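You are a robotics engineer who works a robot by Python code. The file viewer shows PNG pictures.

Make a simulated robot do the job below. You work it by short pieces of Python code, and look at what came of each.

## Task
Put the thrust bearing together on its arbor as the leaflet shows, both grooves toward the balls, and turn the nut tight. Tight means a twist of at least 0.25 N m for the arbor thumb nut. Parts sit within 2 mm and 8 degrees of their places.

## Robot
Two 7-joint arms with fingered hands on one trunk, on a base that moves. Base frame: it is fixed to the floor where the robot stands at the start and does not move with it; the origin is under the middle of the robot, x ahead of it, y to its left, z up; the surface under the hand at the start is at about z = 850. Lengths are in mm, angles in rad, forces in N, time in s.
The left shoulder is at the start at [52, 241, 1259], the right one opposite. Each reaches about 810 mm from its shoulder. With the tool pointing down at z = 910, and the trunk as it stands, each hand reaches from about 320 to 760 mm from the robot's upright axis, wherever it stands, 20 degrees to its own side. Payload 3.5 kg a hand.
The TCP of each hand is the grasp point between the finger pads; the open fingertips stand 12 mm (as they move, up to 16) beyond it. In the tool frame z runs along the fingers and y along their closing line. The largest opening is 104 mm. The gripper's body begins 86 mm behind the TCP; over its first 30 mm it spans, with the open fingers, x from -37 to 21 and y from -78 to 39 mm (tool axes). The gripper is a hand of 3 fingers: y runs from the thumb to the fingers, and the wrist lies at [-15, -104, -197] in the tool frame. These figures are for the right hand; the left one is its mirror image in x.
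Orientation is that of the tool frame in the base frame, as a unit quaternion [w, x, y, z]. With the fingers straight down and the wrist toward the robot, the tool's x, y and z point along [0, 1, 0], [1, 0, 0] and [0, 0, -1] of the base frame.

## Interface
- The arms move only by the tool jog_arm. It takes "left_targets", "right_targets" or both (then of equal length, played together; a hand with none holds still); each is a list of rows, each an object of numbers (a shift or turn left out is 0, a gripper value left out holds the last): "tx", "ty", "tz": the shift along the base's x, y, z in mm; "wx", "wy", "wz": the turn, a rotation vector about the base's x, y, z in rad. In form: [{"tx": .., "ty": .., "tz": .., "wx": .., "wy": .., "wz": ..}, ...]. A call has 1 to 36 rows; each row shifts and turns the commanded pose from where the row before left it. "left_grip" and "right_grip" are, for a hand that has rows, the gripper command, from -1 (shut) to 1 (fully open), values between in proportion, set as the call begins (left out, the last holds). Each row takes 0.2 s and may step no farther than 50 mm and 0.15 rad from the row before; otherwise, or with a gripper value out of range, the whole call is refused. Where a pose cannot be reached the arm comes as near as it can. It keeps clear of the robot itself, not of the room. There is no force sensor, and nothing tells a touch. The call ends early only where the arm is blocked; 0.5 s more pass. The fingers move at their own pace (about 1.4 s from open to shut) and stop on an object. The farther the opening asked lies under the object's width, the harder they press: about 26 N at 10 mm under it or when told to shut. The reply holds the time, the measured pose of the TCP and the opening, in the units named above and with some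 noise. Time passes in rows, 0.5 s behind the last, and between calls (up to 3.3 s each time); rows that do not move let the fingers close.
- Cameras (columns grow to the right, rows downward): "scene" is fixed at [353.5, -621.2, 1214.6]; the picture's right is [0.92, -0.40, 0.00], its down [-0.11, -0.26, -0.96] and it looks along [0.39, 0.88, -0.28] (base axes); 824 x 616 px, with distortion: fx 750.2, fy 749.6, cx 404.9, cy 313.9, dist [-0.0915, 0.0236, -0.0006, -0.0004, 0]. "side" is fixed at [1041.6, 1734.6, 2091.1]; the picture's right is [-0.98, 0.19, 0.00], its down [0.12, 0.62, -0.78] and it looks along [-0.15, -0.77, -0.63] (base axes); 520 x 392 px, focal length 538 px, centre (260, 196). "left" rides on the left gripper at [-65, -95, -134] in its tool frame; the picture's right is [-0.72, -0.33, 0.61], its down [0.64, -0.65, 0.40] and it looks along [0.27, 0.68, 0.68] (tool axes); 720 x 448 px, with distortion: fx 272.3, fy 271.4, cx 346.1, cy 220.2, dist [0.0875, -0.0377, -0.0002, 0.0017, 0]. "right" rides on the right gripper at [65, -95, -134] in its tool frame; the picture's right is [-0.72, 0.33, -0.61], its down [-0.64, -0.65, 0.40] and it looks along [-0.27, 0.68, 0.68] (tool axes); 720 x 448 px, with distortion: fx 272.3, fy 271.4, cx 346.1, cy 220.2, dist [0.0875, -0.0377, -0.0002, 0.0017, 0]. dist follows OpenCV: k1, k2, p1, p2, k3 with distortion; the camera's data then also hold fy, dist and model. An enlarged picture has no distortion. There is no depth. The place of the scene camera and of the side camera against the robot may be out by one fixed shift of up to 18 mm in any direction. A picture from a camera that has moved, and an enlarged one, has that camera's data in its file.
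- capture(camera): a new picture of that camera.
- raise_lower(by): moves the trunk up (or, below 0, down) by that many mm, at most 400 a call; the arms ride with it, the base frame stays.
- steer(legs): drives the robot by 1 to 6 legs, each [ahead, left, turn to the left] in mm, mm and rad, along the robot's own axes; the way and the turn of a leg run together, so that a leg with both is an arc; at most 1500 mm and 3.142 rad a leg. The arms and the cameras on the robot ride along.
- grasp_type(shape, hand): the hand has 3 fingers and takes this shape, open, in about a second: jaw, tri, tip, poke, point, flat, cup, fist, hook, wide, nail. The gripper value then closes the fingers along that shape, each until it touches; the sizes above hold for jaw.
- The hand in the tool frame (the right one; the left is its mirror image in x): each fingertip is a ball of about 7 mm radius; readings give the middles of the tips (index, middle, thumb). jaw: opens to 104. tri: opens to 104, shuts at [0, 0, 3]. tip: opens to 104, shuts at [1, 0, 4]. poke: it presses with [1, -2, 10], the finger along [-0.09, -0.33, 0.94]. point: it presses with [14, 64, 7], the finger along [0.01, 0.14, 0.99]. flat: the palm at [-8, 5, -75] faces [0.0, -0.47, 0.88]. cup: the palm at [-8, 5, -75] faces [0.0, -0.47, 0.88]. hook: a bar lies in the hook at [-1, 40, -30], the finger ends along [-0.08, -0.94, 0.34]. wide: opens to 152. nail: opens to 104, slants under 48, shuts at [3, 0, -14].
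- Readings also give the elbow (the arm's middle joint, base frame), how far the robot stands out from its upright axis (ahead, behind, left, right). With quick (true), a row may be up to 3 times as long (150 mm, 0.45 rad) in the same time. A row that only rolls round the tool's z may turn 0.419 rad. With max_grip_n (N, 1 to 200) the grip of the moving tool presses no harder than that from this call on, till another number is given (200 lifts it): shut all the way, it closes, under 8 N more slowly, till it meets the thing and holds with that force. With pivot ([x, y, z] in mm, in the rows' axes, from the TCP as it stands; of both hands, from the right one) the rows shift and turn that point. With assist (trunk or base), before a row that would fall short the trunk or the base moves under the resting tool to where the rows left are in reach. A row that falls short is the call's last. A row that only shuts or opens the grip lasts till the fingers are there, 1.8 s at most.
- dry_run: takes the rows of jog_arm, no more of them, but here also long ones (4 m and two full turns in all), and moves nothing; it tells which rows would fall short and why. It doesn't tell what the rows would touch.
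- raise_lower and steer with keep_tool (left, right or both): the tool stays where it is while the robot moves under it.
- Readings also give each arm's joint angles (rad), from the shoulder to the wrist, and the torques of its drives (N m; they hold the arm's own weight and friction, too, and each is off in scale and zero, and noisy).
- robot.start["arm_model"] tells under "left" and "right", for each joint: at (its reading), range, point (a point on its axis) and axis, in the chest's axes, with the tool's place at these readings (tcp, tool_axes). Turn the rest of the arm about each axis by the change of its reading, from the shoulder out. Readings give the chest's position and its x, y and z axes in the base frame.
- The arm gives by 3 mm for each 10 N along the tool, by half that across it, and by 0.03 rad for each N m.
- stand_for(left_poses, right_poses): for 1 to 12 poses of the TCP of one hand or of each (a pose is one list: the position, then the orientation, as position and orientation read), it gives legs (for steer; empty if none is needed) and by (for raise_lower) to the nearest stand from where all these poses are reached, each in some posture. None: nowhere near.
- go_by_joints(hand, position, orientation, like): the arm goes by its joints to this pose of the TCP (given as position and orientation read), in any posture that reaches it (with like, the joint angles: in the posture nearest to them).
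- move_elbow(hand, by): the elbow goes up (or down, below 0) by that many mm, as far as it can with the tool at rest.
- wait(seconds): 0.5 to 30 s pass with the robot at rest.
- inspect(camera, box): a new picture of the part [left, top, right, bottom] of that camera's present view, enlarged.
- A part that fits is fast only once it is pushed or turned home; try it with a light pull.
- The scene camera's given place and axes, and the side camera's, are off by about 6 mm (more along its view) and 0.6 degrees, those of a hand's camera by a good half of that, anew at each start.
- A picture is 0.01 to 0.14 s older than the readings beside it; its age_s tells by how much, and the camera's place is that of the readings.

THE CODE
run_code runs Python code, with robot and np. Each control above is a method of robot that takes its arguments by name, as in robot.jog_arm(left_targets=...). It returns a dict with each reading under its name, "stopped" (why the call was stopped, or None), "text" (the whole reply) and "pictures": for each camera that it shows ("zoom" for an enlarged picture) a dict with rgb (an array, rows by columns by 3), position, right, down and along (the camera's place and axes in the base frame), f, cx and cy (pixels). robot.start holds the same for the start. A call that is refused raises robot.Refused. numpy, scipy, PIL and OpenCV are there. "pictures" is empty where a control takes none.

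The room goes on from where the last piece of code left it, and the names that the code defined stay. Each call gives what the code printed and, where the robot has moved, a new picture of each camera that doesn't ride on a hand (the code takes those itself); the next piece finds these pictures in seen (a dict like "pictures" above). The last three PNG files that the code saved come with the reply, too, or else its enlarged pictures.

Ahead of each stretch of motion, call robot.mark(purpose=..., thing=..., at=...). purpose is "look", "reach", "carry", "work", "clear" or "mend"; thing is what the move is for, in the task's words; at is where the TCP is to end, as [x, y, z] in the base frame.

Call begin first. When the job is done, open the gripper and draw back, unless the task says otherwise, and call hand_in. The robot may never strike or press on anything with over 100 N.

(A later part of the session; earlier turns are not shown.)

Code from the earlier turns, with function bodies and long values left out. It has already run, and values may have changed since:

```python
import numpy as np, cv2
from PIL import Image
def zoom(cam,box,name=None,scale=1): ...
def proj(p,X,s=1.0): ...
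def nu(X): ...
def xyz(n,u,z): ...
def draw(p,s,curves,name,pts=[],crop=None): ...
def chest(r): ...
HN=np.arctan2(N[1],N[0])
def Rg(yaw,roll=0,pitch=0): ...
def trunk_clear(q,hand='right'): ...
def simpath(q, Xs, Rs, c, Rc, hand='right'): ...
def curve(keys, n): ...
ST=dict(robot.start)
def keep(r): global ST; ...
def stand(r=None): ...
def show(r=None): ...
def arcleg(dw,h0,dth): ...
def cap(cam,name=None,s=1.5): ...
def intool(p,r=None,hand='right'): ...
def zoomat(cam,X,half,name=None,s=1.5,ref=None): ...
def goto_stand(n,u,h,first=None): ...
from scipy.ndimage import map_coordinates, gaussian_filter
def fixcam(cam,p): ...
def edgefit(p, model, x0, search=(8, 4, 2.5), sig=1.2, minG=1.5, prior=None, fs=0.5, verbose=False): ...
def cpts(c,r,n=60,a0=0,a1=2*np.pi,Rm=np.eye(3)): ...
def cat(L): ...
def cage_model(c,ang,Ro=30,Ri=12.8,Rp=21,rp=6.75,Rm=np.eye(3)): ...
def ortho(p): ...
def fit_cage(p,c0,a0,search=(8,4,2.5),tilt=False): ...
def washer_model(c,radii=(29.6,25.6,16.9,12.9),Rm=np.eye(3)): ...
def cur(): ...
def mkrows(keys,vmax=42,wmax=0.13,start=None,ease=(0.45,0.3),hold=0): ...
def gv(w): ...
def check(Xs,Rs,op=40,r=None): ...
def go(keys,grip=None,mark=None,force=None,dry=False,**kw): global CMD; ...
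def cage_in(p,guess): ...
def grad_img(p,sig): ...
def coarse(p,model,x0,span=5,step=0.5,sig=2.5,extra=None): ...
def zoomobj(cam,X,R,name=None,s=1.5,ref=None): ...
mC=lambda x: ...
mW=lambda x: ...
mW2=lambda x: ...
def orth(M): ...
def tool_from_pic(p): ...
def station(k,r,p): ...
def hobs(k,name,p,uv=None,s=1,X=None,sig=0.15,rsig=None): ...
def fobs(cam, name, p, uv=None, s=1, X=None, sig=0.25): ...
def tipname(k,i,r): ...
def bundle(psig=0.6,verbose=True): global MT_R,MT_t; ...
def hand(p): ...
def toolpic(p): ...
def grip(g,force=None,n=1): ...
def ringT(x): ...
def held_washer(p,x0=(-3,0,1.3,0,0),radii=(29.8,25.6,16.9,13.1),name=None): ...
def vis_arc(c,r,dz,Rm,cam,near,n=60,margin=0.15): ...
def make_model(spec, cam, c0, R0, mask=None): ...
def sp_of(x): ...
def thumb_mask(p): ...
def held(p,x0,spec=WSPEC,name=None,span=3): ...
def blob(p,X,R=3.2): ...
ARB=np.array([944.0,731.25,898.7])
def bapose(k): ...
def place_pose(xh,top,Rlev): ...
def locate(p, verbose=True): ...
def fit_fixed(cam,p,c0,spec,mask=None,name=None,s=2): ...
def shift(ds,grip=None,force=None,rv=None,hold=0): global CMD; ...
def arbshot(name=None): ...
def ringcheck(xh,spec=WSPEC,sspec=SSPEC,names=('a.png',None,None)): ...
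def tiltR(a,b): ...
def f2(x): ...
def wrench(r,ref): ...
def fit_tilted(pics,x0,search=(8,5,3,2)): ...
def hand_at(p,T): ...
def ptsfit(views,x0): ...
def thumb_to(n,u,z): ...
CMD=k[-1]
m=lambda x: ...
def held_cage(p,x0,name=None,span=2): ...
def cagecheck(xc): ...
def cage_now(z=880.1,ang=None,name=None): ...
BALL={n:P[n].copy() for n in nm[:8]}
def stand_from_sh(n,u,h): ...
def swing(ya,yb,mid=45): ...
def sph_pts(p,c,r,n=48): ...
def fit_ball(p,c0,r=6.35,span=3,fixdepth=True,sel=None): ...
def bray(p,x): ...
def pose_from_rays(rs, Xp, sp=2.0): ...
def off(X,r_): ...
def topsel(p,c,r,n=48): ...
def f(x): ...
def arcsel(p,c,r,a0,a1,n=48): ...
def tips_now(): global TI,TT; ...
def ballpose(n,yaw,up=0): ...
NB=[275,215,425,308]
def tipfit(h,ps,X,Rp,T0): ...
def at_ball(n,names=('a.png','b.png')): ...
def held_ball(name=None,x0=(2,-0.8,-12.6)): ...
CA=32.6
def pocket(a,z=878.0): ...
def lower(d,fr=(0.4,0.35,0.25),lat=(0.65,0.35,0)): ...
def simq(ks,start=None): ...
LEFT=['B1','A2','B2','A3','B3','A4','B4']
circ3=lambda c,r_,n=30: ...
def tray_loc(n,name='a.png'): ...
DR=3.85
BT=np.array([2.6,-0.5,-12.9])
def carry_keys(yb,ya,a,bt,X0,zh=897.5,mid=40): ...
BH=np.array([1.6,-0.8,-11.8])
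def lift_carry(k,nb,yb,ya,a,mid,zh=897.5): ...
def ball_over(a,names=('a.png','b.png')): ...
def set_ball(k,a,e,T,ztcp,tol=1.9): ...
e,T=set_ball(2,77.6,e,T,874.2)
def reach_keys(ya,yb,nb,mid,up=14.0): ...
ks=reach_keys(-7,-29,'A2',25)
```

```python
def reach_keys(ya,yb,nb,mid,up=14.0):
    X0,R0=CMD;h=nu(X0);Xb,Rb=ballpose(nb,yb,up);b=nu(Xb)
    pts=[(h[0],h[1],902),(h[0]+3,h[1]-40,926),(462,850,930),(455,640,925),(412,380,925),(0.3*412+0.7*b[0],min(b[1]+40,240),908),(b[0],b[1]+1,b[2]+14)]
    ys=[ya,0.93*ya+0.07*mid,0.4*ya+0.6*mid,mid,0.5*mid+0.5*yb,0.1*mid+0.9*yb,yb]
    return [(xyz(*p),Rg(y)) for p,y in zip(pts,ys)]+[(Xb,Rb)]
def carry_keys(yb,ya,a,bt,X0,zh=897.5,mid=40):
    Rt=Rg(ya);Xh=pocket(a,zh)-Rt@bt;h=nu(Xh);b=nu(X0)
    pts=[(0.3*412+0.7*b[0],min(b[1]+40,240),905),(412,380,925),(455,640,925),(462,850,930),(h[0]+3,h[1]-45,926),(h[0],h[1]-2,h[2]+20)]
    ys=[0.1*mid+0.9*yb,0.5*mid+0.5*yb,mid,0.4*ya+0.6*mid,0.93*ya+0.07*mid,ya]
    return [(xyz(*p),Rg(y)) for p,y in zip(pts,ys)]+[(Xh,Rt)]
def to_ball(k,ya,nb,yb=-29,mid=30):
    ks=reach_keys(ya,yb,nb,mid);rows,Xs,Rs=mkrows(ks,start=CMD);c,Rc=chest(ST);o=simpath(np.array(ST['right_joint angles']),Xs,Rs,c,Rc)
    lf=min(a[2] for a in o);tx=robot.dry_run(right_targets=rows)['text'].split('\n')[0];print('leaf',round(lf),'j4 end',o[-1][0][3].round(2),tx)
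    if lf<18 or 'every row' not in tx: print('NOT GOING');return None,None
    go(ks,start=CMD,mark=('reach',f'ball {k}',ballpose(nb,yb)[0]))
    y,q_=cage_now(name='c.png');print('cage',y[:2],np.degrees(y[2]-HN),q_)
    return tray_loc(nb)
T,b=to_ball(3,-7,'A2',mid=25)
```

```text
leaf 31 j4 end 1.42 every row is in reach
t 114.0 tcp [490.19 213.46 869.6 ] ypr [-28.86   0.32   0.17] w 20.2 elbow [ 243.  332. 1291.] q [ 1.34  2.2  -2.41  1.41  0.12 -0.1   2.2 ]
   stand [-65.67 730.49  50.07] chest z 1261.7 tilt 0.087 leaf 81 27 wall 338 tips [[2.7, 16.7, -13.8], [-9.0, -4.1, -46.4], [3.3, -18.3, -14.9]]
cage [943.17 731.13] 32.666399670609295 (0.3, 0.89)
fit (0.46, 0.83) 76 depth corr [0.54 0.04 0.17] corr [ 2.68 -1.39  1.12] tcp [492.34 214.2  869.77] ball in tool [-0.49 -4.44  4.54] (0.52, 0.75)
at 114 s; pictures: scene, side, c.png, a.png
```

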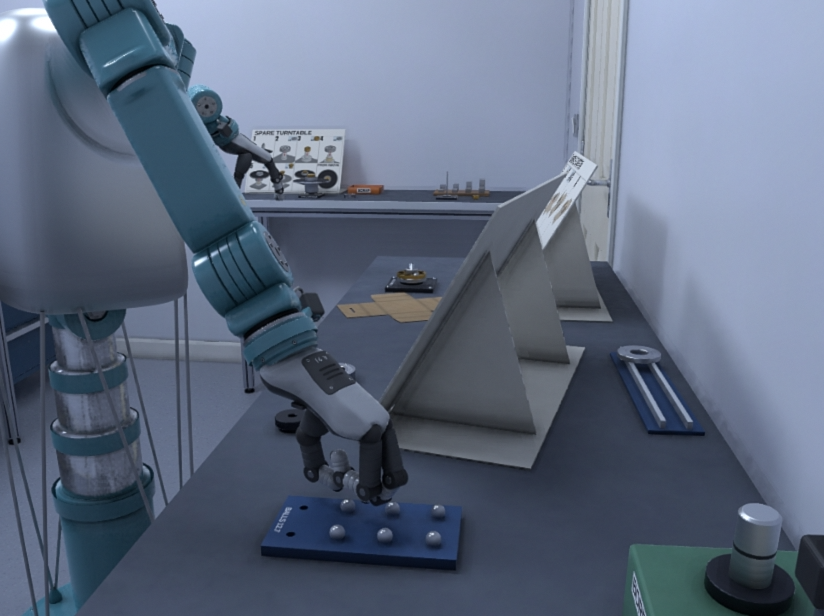

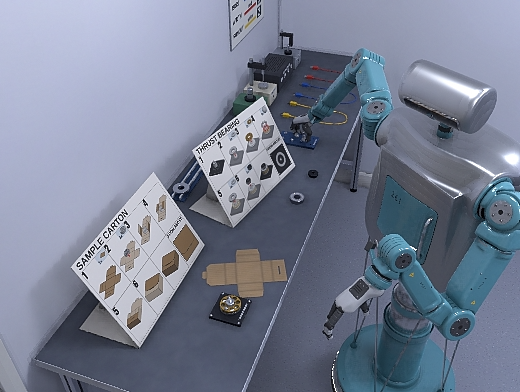

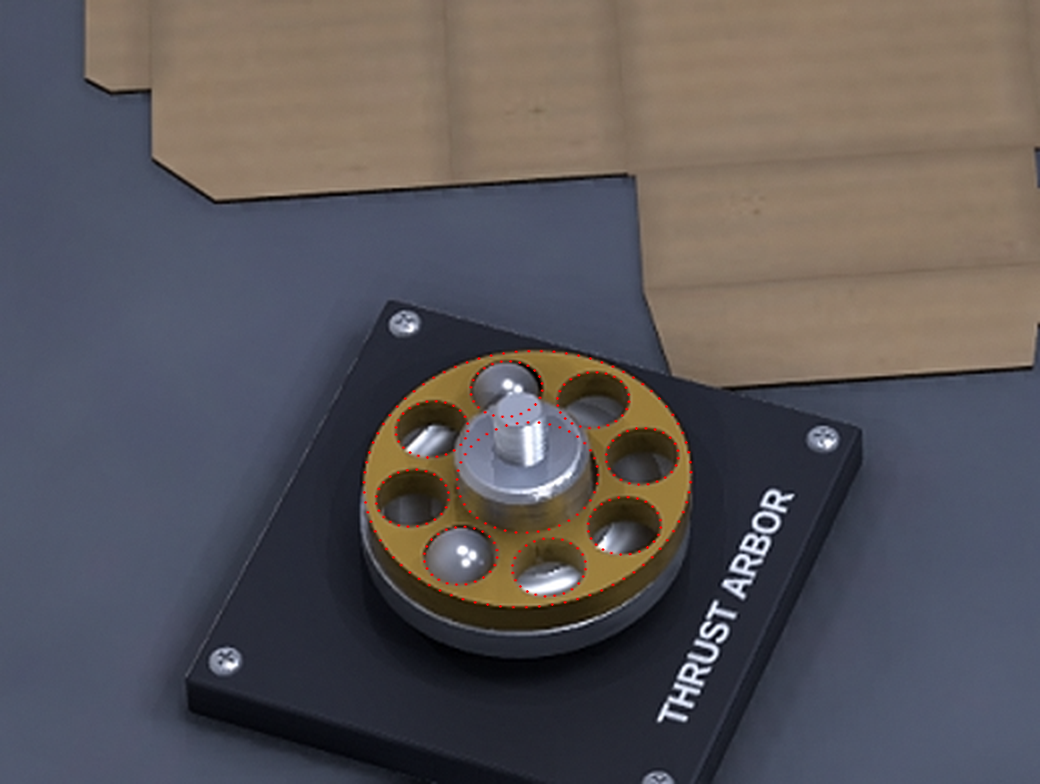

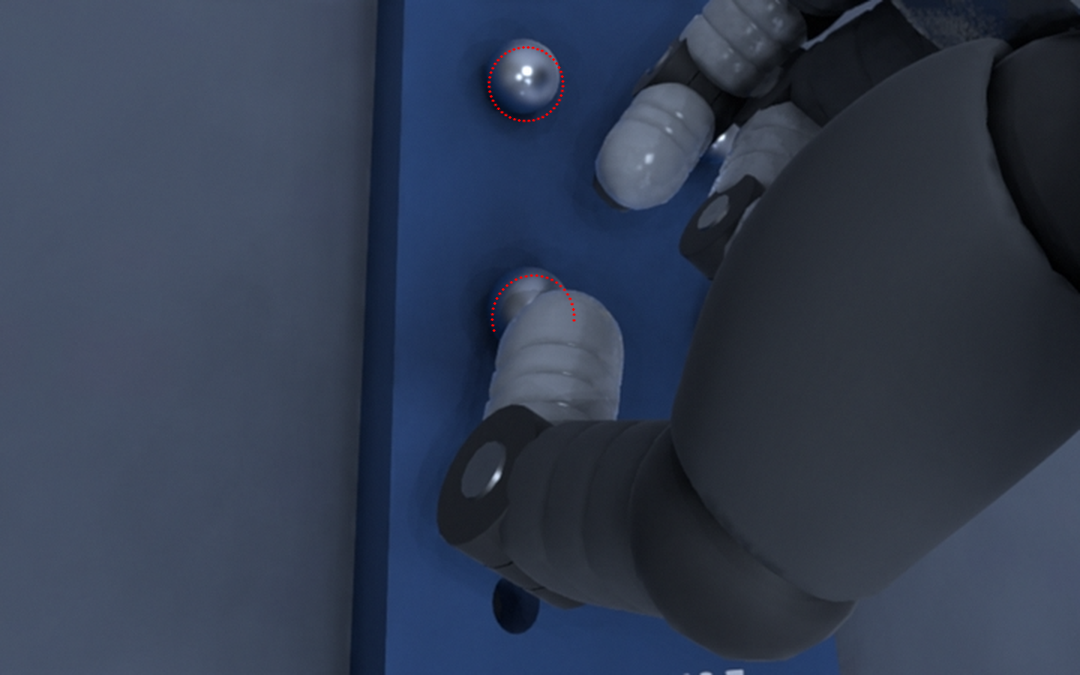

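```python
def occl(Ptool):
    f_=ST['right_fingertips'];yi,yt=f_[0][1],f_[2][1]
    caps=[((1.8,yt,-15.5),(1.8,yt-10,-17),8.6),((1.8,yt-10,-17),(1.8,yt-24,-19),10),((1.8,yt-26,-20),(1.8,yt-26,-20),16),((1.8,yt-26,-24),(0,yt-34,-60),14),
          ((2.5,yi,-14.2),(3,yi+14,-16),8.3),((3,yi+18,-17),(3,yi+18,-17),12.5),((3,yi+18,-17),(6,yi+42,-30),11),((-9,5,-32),(-9,50,-28),12),((-5,-45,-55),(-5,-55,-100),30)]
    D=Ptool-MT_t;L=np.linalg.norm(D,axis=1);D/=L[:,None];hid=np.zeros(len(D),bool)
    for a,b_,r_ in caps:
        for t in np.linspace(0,1,8):
            c=np.array(a)*(1-t)+np.array(b_)*t-MT_t;s=D@c;hid|=(np.linalg.norm(c-s[:,None]*D,axis=1)<r_)&(s<L)
    return hid
def tray_loc(n,name='a.png'):
    r=cap('right');ctr=BALL[n]+xyz(12,4,0)
    pz=zoomobj('right',ctr,58,None,ref=r);Xp,Rp=tool_from_pic(pz);H,W=pz['rgb'].shape[:2]
    Xp=0.5*Xp+0.5*cur()[0]
    def pts(T0):
        h0=hand_at(pz,(T0,Rp));Ps=[];Ts=[]
        for k in BALL:
            a,t=sph_pts(h0,BALL[k],6.25,64 if k==n else 48) if k in LEFT else cpts(np.r_[BALL[k][:2],860.05],DR,36)
            uv=proj(h0,a);ok=(uv[:,0]>8)&(uv[:,0]<W-8)&(uv[:,1]>8)&(uv[:,1]<H-8)&~occl((a-T0)@Rp)
            Ps.append(a[ok]);Ts.append(t[ok])
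        return h0,np.vstack(Ps),np.vstack(Ts)
    h0,Ps,Ts=pts(Xp)
    im=np.stack([gaussian_filter(pz['rgb'][...,i].astype(float),1.3) for i in range(3)],-1);gy,gx=np.gradient(im,axis=(0,1))
    uv=proj(h0,Ps);t=proj(h0,Ps+0.05*Ts)-uv;t/=np.linalg.norm(t,axis=1)[:,None];nr=np.stack([-t[:,1],t[:,0]],1);best=(-1,None)
    for dx in np.arange(-4,4.01,0.25):
        for dy in np.arange(-4,4.01,0.25):
            u_=np.round(proj(h0,Ps-[dx,dy,0])).astype(int);i_,j_=np.clip(u_[:,1],0,H-1),np.clip(u_[:,0],0,W-1)
            gn=np.linalg.norm(gx[i_,j_]*nr[:,:1]+gy[i_,j_]*nr[:,1:],axis=1);gt=np.linalg.norm(gx[i_,j_]*t[:,:1]+gy[i_,j_]*t[:,1:],axis=1)
            s=np.clip(gn-gt,0,4).mean()
            if s>best[0]: best=(s,np.array([dx,dy,0]))
    T0=Xp+best[1];h0,Ps,Ts=pts(T0)
    x,q_,E=edgefit(h0,lambda x:(Ps-x,Ts),np.zeros(3),search=(2.5,2,1.5),minG=0.6,sig=1.0,prior=lambda y:y*[0.2,0.2,0.8])
    Tt=T0+x;b=Rp.T@(BALL[n]-Tt);print('fit',q_,len(Ps),'fine',x,'corr',Tt-Xp,'tcp',nu(Tt),'ball in tool',b)
    if name: draw(h0,1.5,[proj(h0,Ps-x,1.5)],name)
    return (Tt,Rp),b
T,b=tray_loc('A2');T,b=tray_loc('A2',None)
```

```text
fit (0.46, 0.76) 110 fine [ 0.81 -2.8  -3.35] corr [ 2.06 -3.55 -3.35] tcp [493.34 211.74 865.77] ball in tool [ 1.17 -6.54  0.56]
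fit (0.49, 0.77) 110 fine [ 0.85 -2.74 -3.44] corr [ 2.1  -3.49 -3.44] tcp [493.35 211.82 865.69] ball in tool [ 1.11 -6.51  0.48]
at 114 s; pictures: a.png
```

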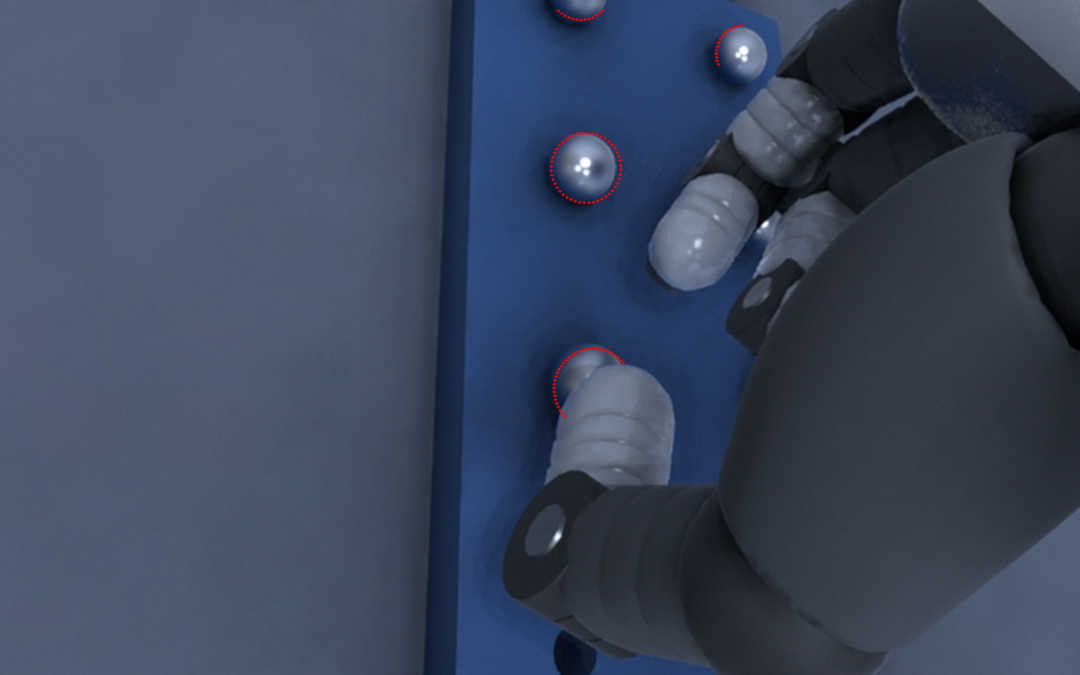

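```python
def chroma(p):
    a=np.stack([gaussian_filter(p['rgb'][...,i].astype(float),0.7) for i in range(3)],-1);q=dict(p)
    rb=np.clip((a[...,0]+3)/(a[...,2]+3),0.3,0.62)*130
    q['rgb']=np.stack([rb,np.minimum(a[...,2],np.percentile(a[...,2][rb<52],70))*0.6,0*rb],-1);return q
def tray_loc(n,name='a.png',Rr=66):
    r=cap('right');ctr=BALL[n]+xyz(-6 if n[1] in '23' else -25,4,0)
    pz=zoomobj('right',ctr,Rr,None,ref=r);Xp,Rp=tool_from_pic(pz);H,W=pz['rgb'].shape[:2];pc=chroma(pz)
    Xp=0.5*Xp+0.5*cur()[0]
    def pts(T0):
        h0=hand_at(pc,(T0,Rp));Ps=[];Ts=[]
        for k in BALL:
            a,t=sph_pts(h0,BALL[k],6.25,64 if k==n else 48) if k in LEFT else cpts(np.r_[BALL[k][:2],860.05],DR,48)
            uv=proj(h0,a);ok=(uv[:,0]>8)&(uv[:,0]<W-8)&(uv[:,1]>8)&(uv[:,1]<H-8)&~occl((a-T0)@Rp)
            Ps.append(a[ok]);Ts.append(t[ok])
        return h0,np.vstack(Ps),np.vstack(Ts)
    h0,Ps,Ts=pts(Xp)
    im=np.stack([gaussian_filter(pc['rgb'][...,i].astype(float),1.0) for i in range(3)],-1);gy,gx=np.gradient(im,axis=(0,1))
    uv=proj(h0,Ps);t=proj(h0,Ps+0.05*Ts)-uv;t/=np.linalg.norm(t,axis=1)[:,None];nr=np.stack([-t[:,1],t[:,0]],1);best=(-1,None)
    for dx in np.arange(-4,4.01,0.25):
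        for dy in np.arange(-4,4.01,0.25):
            u_=np.round(proj(h0,Ps-[dx,dy,0])).astype(int);i_,j_=np.clip(u_[:,1],0,H-1),np.clip(u_[:,0],0,W-1)
            gn=np.linalg.norm(gx[i_,j_]*nr[:,:1]+gy[i_,j_]*nr[:,1:],axis=1);gt=np.linalg.norm(gx[i_,j_]*t[:,:1]+gy[i_,j_]*t[:,1:],axis=1)
            s=np.clip(gn-gt,0,6).mean()
            if s>best[0]: best=(s,np.array([dx,dy,0]))
    T0=Xp+best[1];h0,Ps,Ts=pts(T0)
    x,q_,E=edgefit(h0,lambda x:(Ps-x,Ts),np.zeros(3),search=(2,1.5),minG=1.0,sig=0.8,prior=lambda y:y*[0.2,0.2,0.8])
    Tt=T0+x;b=Rp.T@(BALL[n]-Tt);print('fit',q_,len(Ps),'fine',x,'corr',Tt-Xp,'tcp',nu(Tt),'ball in tool',b)
    if name: draw(hand_at(pz,(T0,Rp)),1.8,[proj(h0,Ps-x,1.8)],name)
    return (Tt,Rp),b
T,b=tray_loc('A2');T,b=tray_loc('A2',None,72);T,b=tray_loc('A2',None,58)
```

```text
fit (0.3, 0.62) 84 fine [ 0.23 -1.3  -2.72] corr [ 1.48 -1.3  -2.72] tcp [491.69 213.38 866.41] ball in tool [ 0.54 -4.31  1.18]
fit (0.34, 0.69) 94 fine [ 0.23 -2.16 -3.58] corr [ 1.48 -2.16 -3.58] tcp [492.13 212.64 865.55] ball in tool [ 0.98 -5.05  0.32]
fit (0.57, 0.95) 82 fine [ 0.09 -1.03 -1.09] corr [ 1.34 -1.78 -1.09] tcp [491.82 212.9  868.03] ball in tool [ 0.9  -4.63  2.8 ]
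at 114 s; pictures: a.png
```

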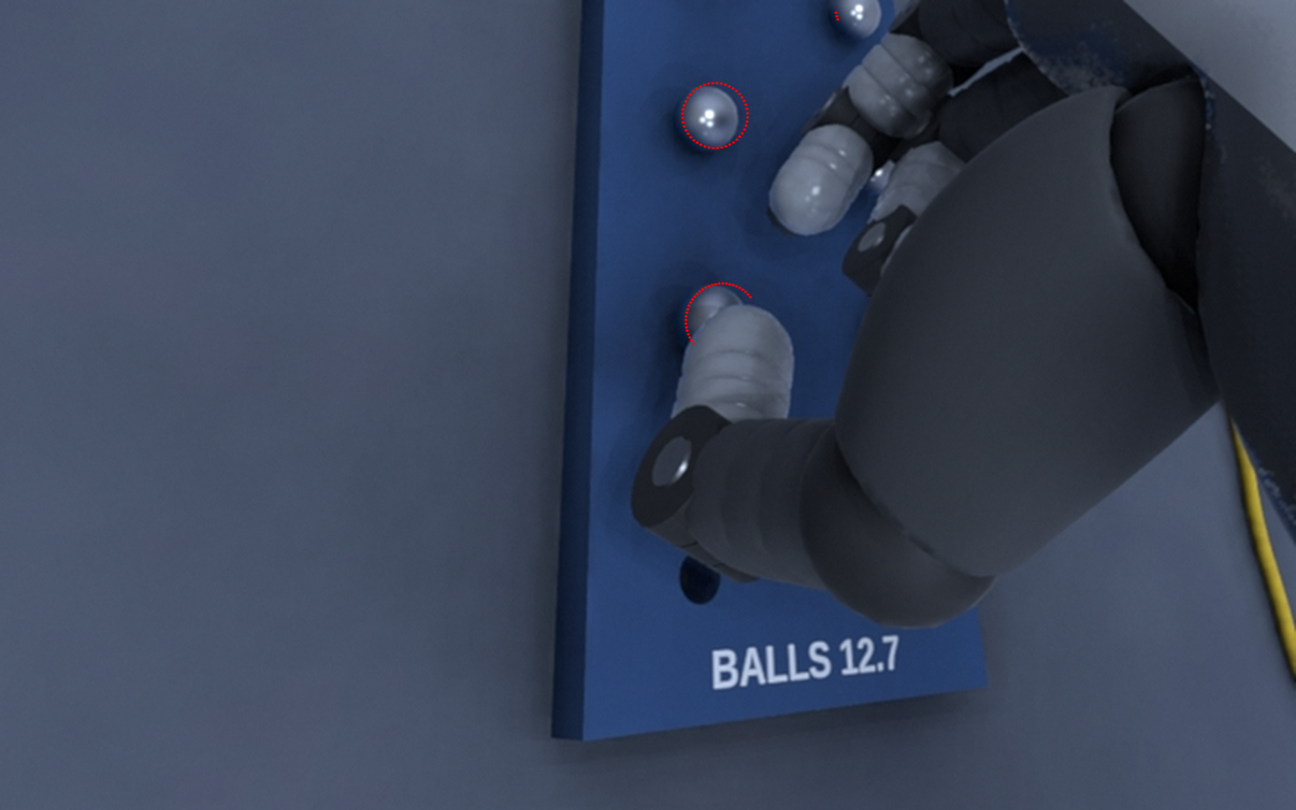

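```python
def tray_loc(n,name='a.png',T0=None):
    r=cap('right');Xp,Rp=tool_from_pic(r);Xp=0.5*Xp+0.5*cur()[0];Tg=Xp if T0 is None else T0
    rays=[];tiles=[];first=True
    def visfrac(k,Tg):
        hh=hand_at(r,(Tg,Rp));a=sph_pts(hh,BALL[k],6.25)[0] if k in LEFT else circ3(np.r_[BALL[k][:2],860.05],DR);return (~occl((a-Tg)@Rp)).mean()
    ks=sorted([k for k in BALL if np.linalg.norm(BALL[k]-BALL[n])<100 and (visfrac(k,Tg)>0.55 or k==n)],key=lambda k:(-round(visfrac(k,Tg),1),np.linalg.norm(BALL[k]-BALL[n])))[:5]
    if n not in ks: ks[-1]=n
    for k in ks:
        isb=k in LEFT;Xk=BALL[k] if isb else np.r_[BALL[k][:2],860.05]
        pz=zoomobj('right',Xk,10,None,ref=r);h=hand_at(pz,(Tg,Rp))
        mm=(lambda x:sph_pts(h,x,6.25,64)) if isb else (lambda x:cpts(x,DR,48))
        sel=~occl((mm(Xk)[0]-Tg)@Rp)
        if sel.mean()<0.3: continue
        m=lambda x:tuple(a[sel] for a in mm(x));span=3.5 if first else 1.0
        im=np.stack([gaussian_filter(pz['rgb'][...,i].astype(float),1.6) for i in range(3)],-1);gy,gx=np.gradient(im,axis=(0,1));H,W=im.shape[:2]
        Ps,Ts=m(Xk);uv=proj(h,Ps);t=proj(h,Ps+0.05*Ts)-uv;t/=np.linalg.norm(t,axis=1)[:,None];best=(-1,None)
        for dx in np.arange(-span,span+.01,0.2):
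            for dy in np.arange(-span,span+.01,0.2):
                u_=np.round(proj(h,Ps+[dx,dy,0])).astype(int);i_,j_=np.clip(u_[:,1],0,H-1),np.clip(u_[:,0],0,W-1)
                gn=np.linalg.norm(-gx[i_,j_]*t[:,1:]+gy[i_,j_]*t[:,:1],axis=1);gt=np.linalg.norm(gx[i_,j_]*t[:,:1]+gy[i_,j_]*t[:,1:],axis=1)
                s=np.clip(gn-gt,0,2.5).mean()
                if s>best[0]: best=(s,Xk+[dx,dy,0])
        x0=best[1];d=x0-h['position'];d/=np.linalg.norm(d)
        x,q_,E=edgefit(h,m,x0,search=(3,2),minG=0.6,prior=lambda y:[(y-x0)@d*5])
        good=q_[1]>0.8 and q_[0]<0.5
        c=proj(h,x[None])[0].astype(int);t_=np.array(pz['rgb'])
        for q in proj(h,m(x)[0]): cv2.circle(t_,(int(round(q[0]*16)),int(round(q[1]*16))),10,(255,0,0) if good else (255,255,0),-1,cv2.LINE_AA,4)
        t_=np.pad(t_,((110,110),(110,110),(0,0)));tiles.append(t_[c[1]:c[1]+220,c[0]:c[0]+220]);print(' ',k,q_,end='')
        if good:
            rays.append((Xk,(Xp+Rp@MT_t,bray(h,x)[1])));Tg=pose_from_rays(rays,Xp,1.2);first=False
    b=Rp.T@(BALL[n]-Tg);print('\nres',[float(np.linalg.norm(off(Xk-(Tg-Xp),rr)).round(2)) for Xk,rr in rays],'corr',Tg-Xp,'tcp',nu(Tg),'ball in tool',b)
    if name: Image.fromarray(np.hstack(tiles)).resize((330*len(tiles),330),Image.LANCZOS).save(name)
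    return (Tg,Rp),b
T,b=tray_loc('A2');T,b=tray_loc('A2',None)
```

```text
A3 (0.32, 0.91)  A4 (0.24, 0.86)  A2 (0.33, 0.97)
res [0.02, 0.11, 0.11] corr [ 1.04 -1.05  0.46] tcp [491.19 213.37 869.59] ball in tool [ 0.79 -3.84  4.35]
  A3 (0.38, 0.91)  A4 (0.23, 0.84)  A2 (0.29, 0.97)
res [0.03, 0.11, 0.1] corr [ 1.04 -1.05  0.46] tcp [491.19 213.37 869.59] ball in tool [ 0.79 -3.84  4.35]
at 114 s; pictures: a.png
```

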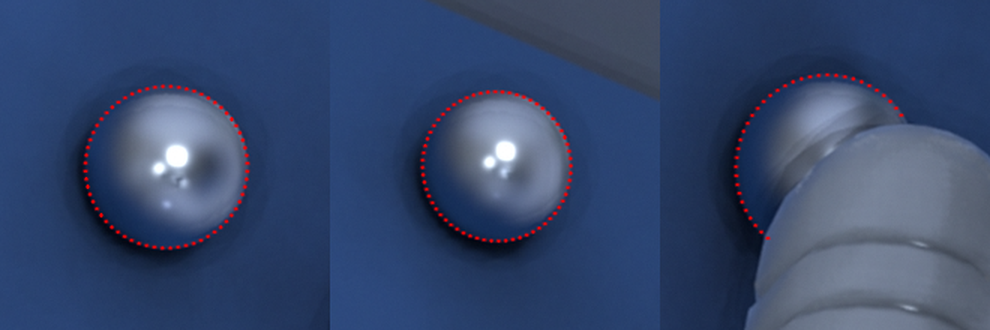

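```python
def down_ball(nb,T,b,bias=(0,0,0)):
    d=T[1]@(b-BT+np.array(bias))+[0,0,0.1];print('d',d);ref=ST
    r=lower(d,fr=(0.3,0.35,0.25,0.1),lat=(0.65,0.35,0,0));print('dtau',wrench(r,ref)[1])
    return tray_loc(nb)
def ball_ok(b): return abs(b[0]-BT[0])<1.0 and abs(b[1]-BT[1])<2.0 and b[2]<-12.0
T,b=down_ball('A2',T,b,(0,-1.0,0));print(ball_ok(b))
zoom('right',NB,'b.png',1.2);
```

```text
d [ -3.84   2.94 -17.12]
t 115.2 tcp [484.25 214.46 853.1 ] ypr [-28.86   0.24  -0.08] w 21.0 elbow [ 238.  328. 1274.] q [ 1.44  2.21 -2.47  1.39  0.1  -0.12  2.18]
   stand [-65.59 730.54  50.07] chest z 1260.5 tilt 0.087 leaf 76 27 wall 343 tips [[3.5, 17.0, -14.0], [-9.0, -4.1, -46.4], [3.3, -18.3, -14.9]]
dtau [ 0.27 -1.37 -1.98  1.39  0.03  0.65 -0.05]
  A3 (0.26, 0.92)  A4 (0.27, 0.88)  A2 (0.16, 1.0)
res [0.03, 0.13, 0.11] corr [ 0.5  -1.39 -0.46] tcp [485.74 213.87 852.23] ball in tool [  2.95   1.11 -13.04]
True
at 115 s; pictures: scene, side, a.png, b.png
```

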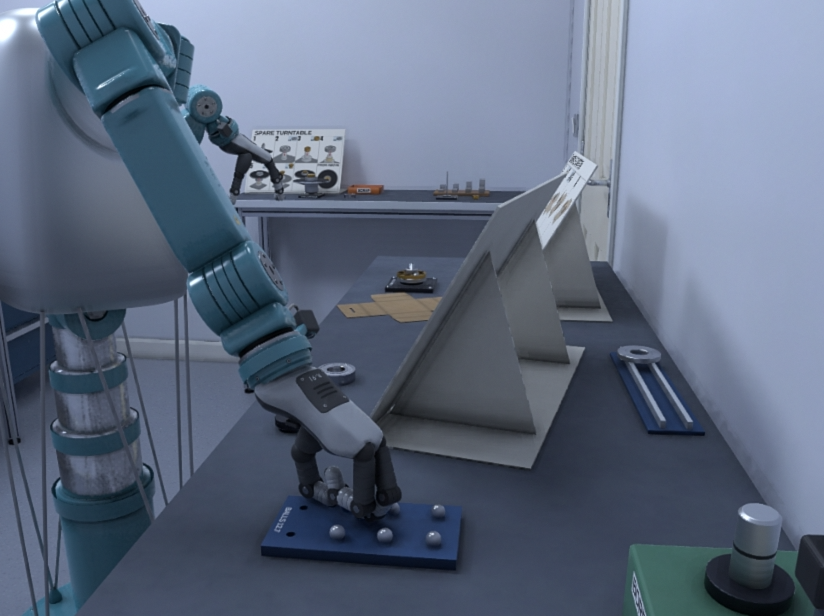

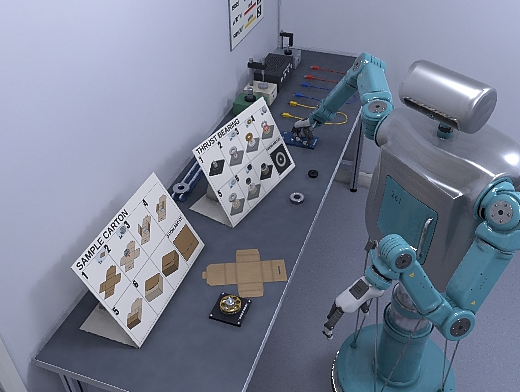

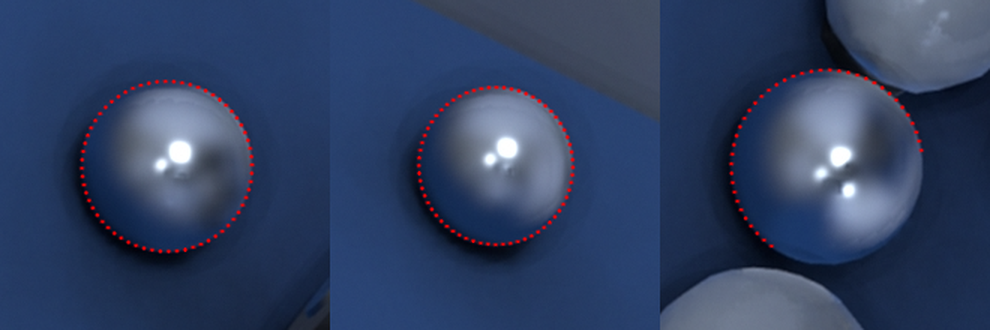

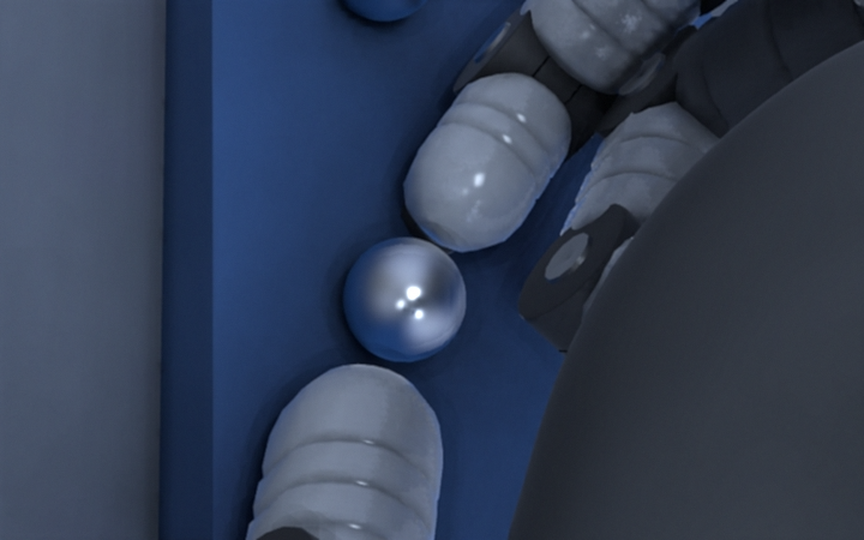

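```python
def pinch(T,b):
    dy=b[1]+1.0
    if abs(dy)>1.0: r=shift([T[1]@np.array([0,dy,0])*[1,1,0]],grip=-1,force=5,hold=4)
    else: r=grip(-1,5)
    print('pinched',held_ball(None,x0=(2.4,-1.3,-12.6)))
def lift_carry(k,nb,yb,ya,a,mid,zh=897.5):
    robot.mark(purpose='carry',thing=f'ball {k} into the cage',at=[float(v) for v in pocket(a,887)-Rg(ya)@BH])
    r=shift([[0,0,6],[0,0,8]])
    xb,qq=held_ball(None,x0=(2.2,-1.3,-12.4));print('held',xb,qq)
    if not(qq[1]>0.4 and r['right_grip_width']>6.0 and np.linalg.norm(xb-[2.2,-1.3,-12.4])<2.0):
        zoom('right',NB,'a.png',1.3);print('NOT HELD?');return False
    LEFT.remove(nb);ks=carry_keys(yb,ya,a,BH,CMD[0],zh,mid)
    tx=robot.dry_run(right_targets=mkrows(ks,start=CMD)[0])['text'].split('\n')[0]
    if 'every row' not in tx: print(tx);return False
    go(ks,start=CMD);return True
BH=np.array([1.9,-1.5,-11.8])
pinch(T,b)
if lift_carry(3,'A2',-29,113,32.6,45): e,T,xb=ball_over(32.6)
```

```text
t 116.7 tcp [487.43 212.05 851.4 ] ypr [-28.86   0.     0.  ] w 10.0 elbow [ 241.  328. 1273.] q [ 1.44  2.2  -2.48  1.37  0.1  -0.11  2.18]
   stand [-65.59 730.54  50.07] chest z 1260.5 tilt 0.087 leaf 76 27 wall 340 tips [[3.4, 10.7, -14.5], [-8.7, -4.0, -52.4], [1.8, -12.6, -15.6]]
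pinched (array([  2.63,  -0.35, -12.61]), (0.35, 0.79))
t 117.5 tcp [487.86 212.3  863.5 ] ypr [-28.75   0.49   0.01] w 7.3 elbow [ 237.  330. 1283.] q [ 1.37  2.2  -2.43  1.4   0.12 -0.1   2.18]
   stand [-65.64 730.63  50.07] chest z 1260.4 tilt 0.087 leaf 80 27 wall 340 tips [[3.4, 10.5, -12.8], [-8.6, -3.1, -56.6], [1.8, -12.6, -15.6]]
held [  3.33  -1.26 -12.48] (0.48, 0.92)
t 122.8 tcp [ 455.79 1122.12  887.2 ] ypr [113.08   0.31  -0.1 ] w 7.3 elbow [ 358.  802. 1132.] q [ 1.17  0.2  -0.78  0.54  1.32 -1.1  -1.08]
   stand [-65.59 730.54  50.07] chest z 1259.8 tilt 0.089 leaf 149 26 wall 327 tips [[3.7, 10.4, -14.0], [-8.6, -3.1, -56.6], [3.9, -11.8, -13.8]]
screws 4 corr [ 0.81 -1.3  -0.43] [-0.01 -0.01  0.02] res 1.21
in tool [  2.74  -0.88 -11.43] (0.4, 0.92) ball-pocket n,u,z [ -0.33  -2.71 897.46] in tool axes [ 1.37 -2.37] tcp z 886.0
at 123 s; pictures: scene, side, a.png, b.png
```

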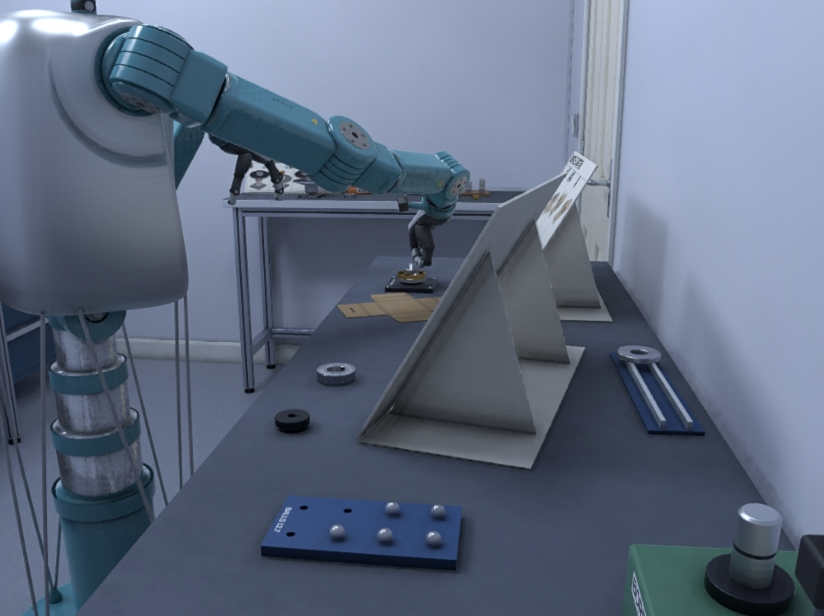

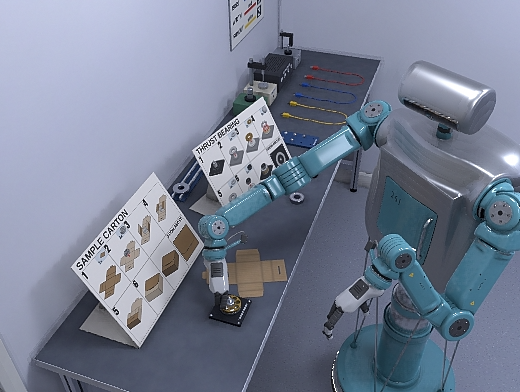

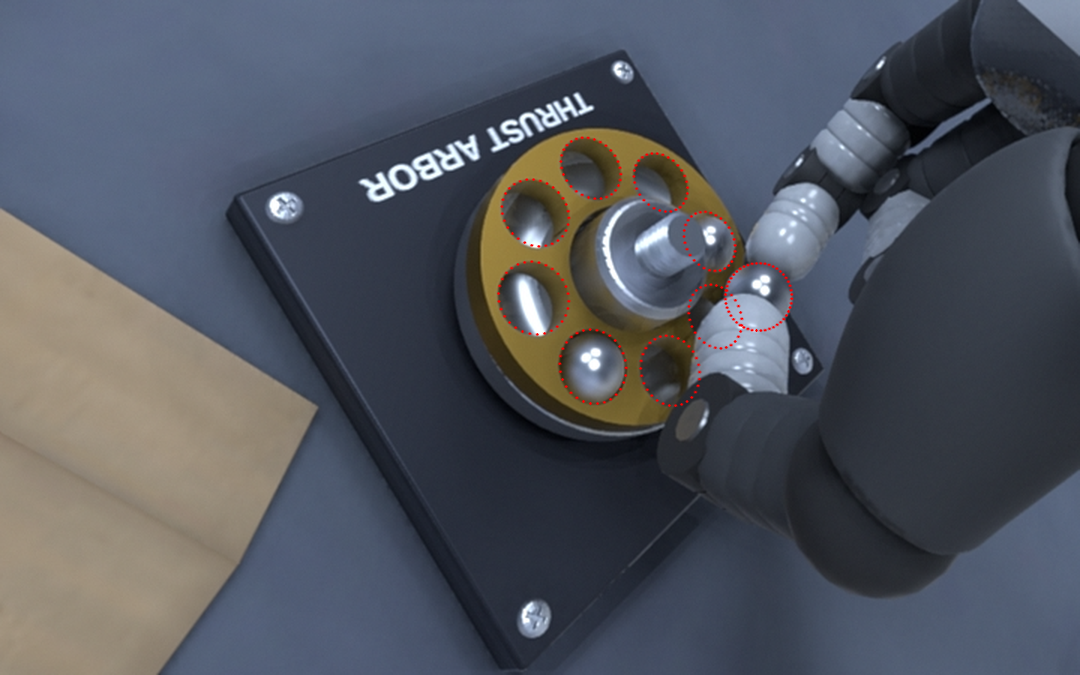

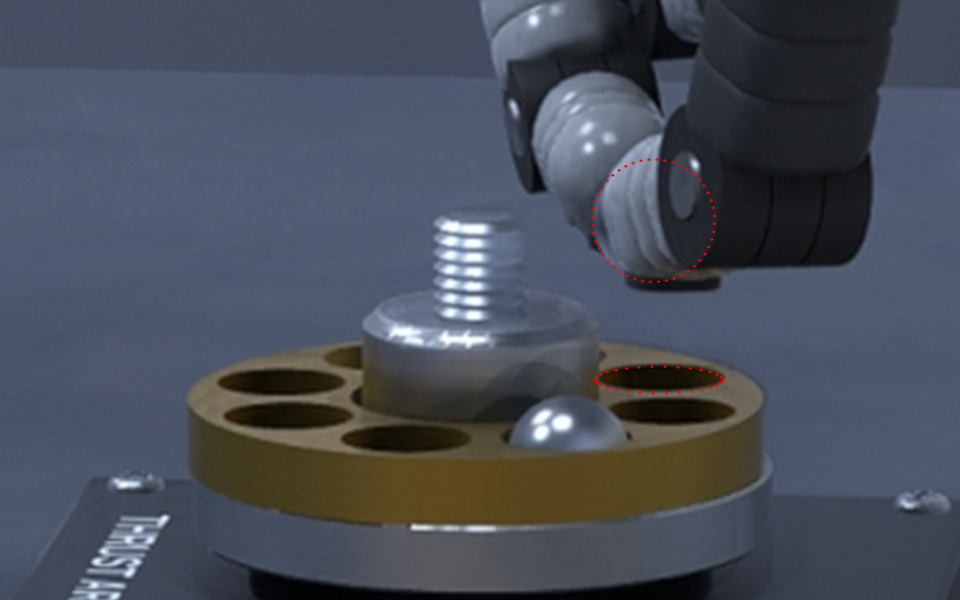

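```python
e,T=set_ball(3,32.6,e,T,876.5)
```

```text
t 123.6 tcp [ 454.83 1126.08  876.9 ] ypr [113.08   0.1    0.05] w 7.3 elbow [ 348.  821. 1144.] q [ 1.21  0.13 -0.76  0.38  1.33 -1.07 -1.18]
   stand [-65.59 730.54  50.07] chest z 1259.8 tilt 0.089 leaf 144 26 wall 325 tips [[3.7, 10.4, -14.0], [-8.6, -3.1, -56.6], [3.3, -13.1, -15.1]]
dtau [ 0.73 -0.5  -0.65 -0.24  0.05 -0.08 -0.05]
screws 4 corr [ 0.74 -0.88  0.82] [ 0.01  0.   -0.02] res 0.35
in tool [  2.28  -0.91 -11.69] (0.37, 0.88) ball-pocket n,u,z [  1.02   1.55 888.37] in tool axes [-1.55  1.03] tcp z 876.7
t 125.1 tcp [ 455.29 1125.89  877.  ] ypr [113.08   0.15  -0.05] w 18.9 elbow [ 348.  821. 1144.] q [ 1.21  0.13 -0.76  0.38  1.33 -1.07 -1.18]
   stand [-65.59 730.54  50.07] chest z 1259.8 tilt 0.089 leaf 144 26 wall 326 tips [[4.1, 17.6, -12.6], [-8.6, -4.4, -48.7], [2.7, -18.1, -14.7]]
at 125 s; pictures: scene, side, a.png, b.png, c.png
```

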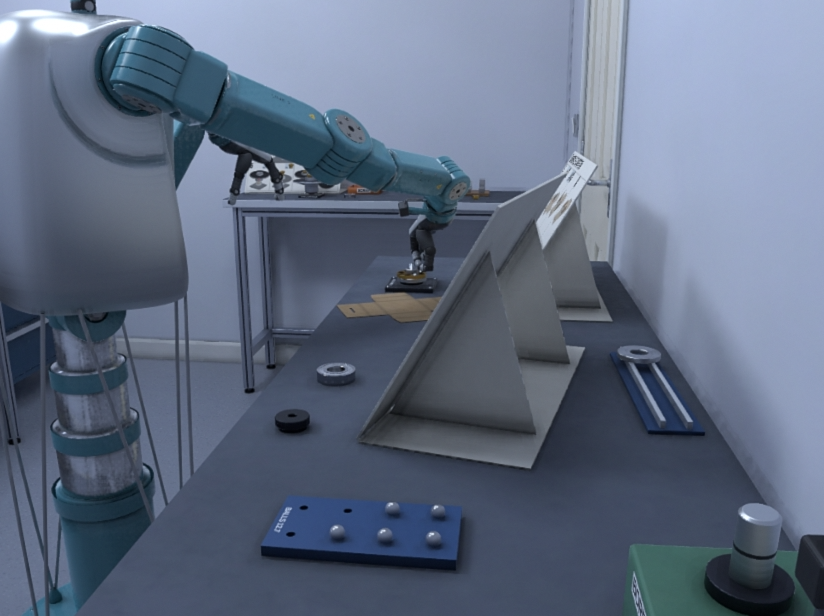

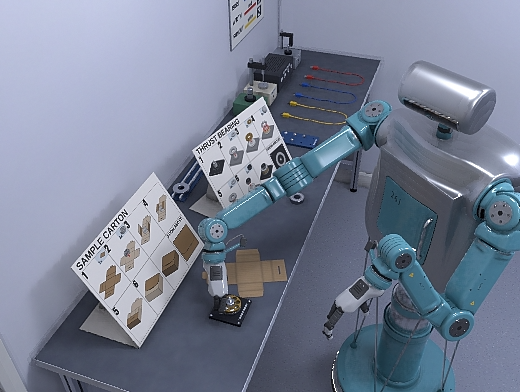

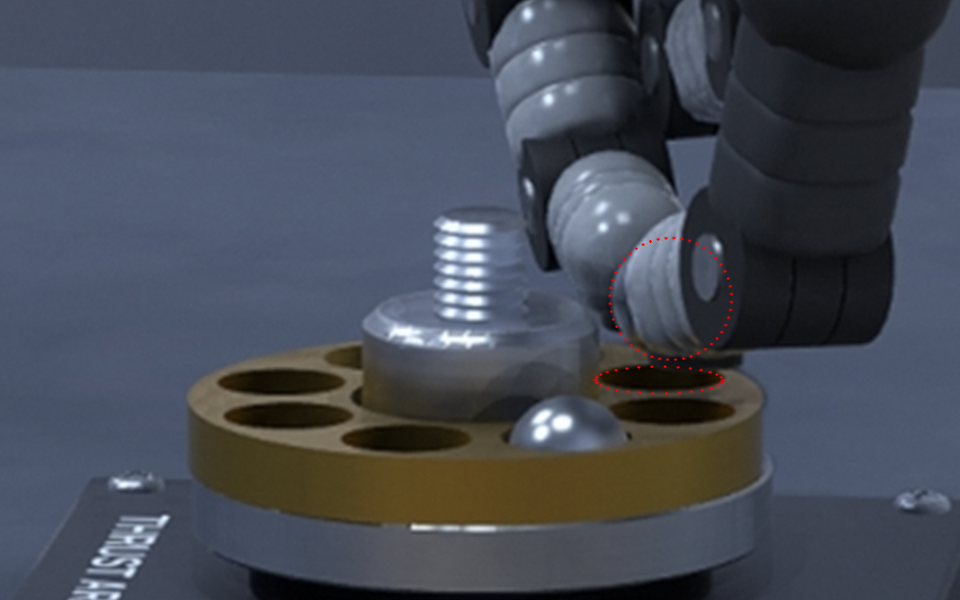

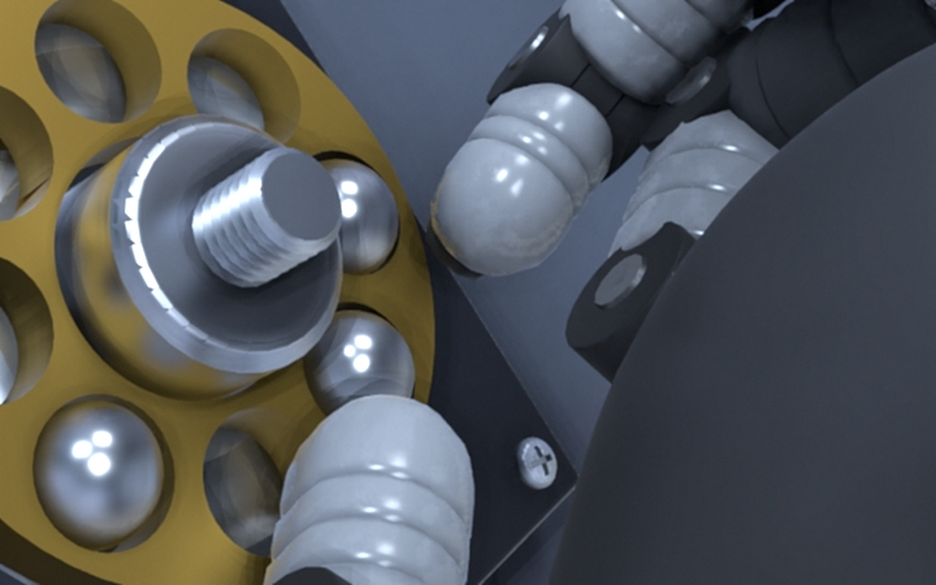

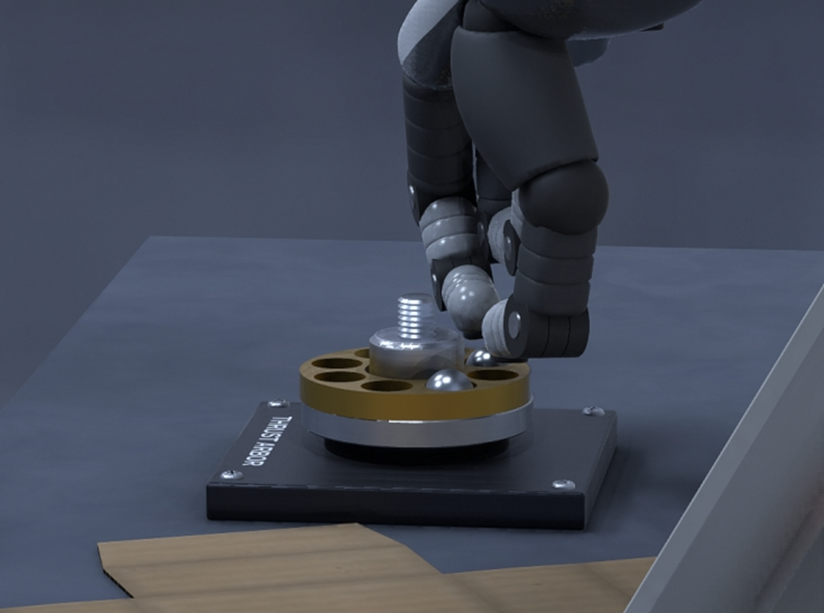

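```python
T,b=to_ball(4,113,'B2',mid=45)
```

```text
leaf 30 j4 end 1.18 every row is in reach
t 130.7 tcp [488.08 169.49 868.  ] ypr [-28.97   0.16   0.16] w 19.2 elbow [ 242.  330. 1270.] q [ 1.46  2.19 -2.51  1.18  0.05  0.07  2.24]
   stand [-65.59 730.54  50.07] chest z 1260.9 tilt 0.088 leaf 106 27 wall 339 tips [[4.1, 17.6, -12.6], [-8.8, -3.8, -46.8], [2.7, -18.1, -14.7]]
cage [943.18 731.15] 32.74915360546032 (0.29, 0.86)
  B3 (0.28, 0.88)  A2 (0.17, 1.0)  A1 (0.19, 1.0)  A3 (0.29, 0.89)  B2 (0.25, 0.97)
res [0.14, 0.05, 0.03, 0.1, 0.07] corr [ 0.6  -1.05 -0.68] tcp [489.62 169.78 866.79] ball in tool [ 1.35 -2.32  1.6 ]
at 131 s; pictures: scene, side, c.png, a.png
```

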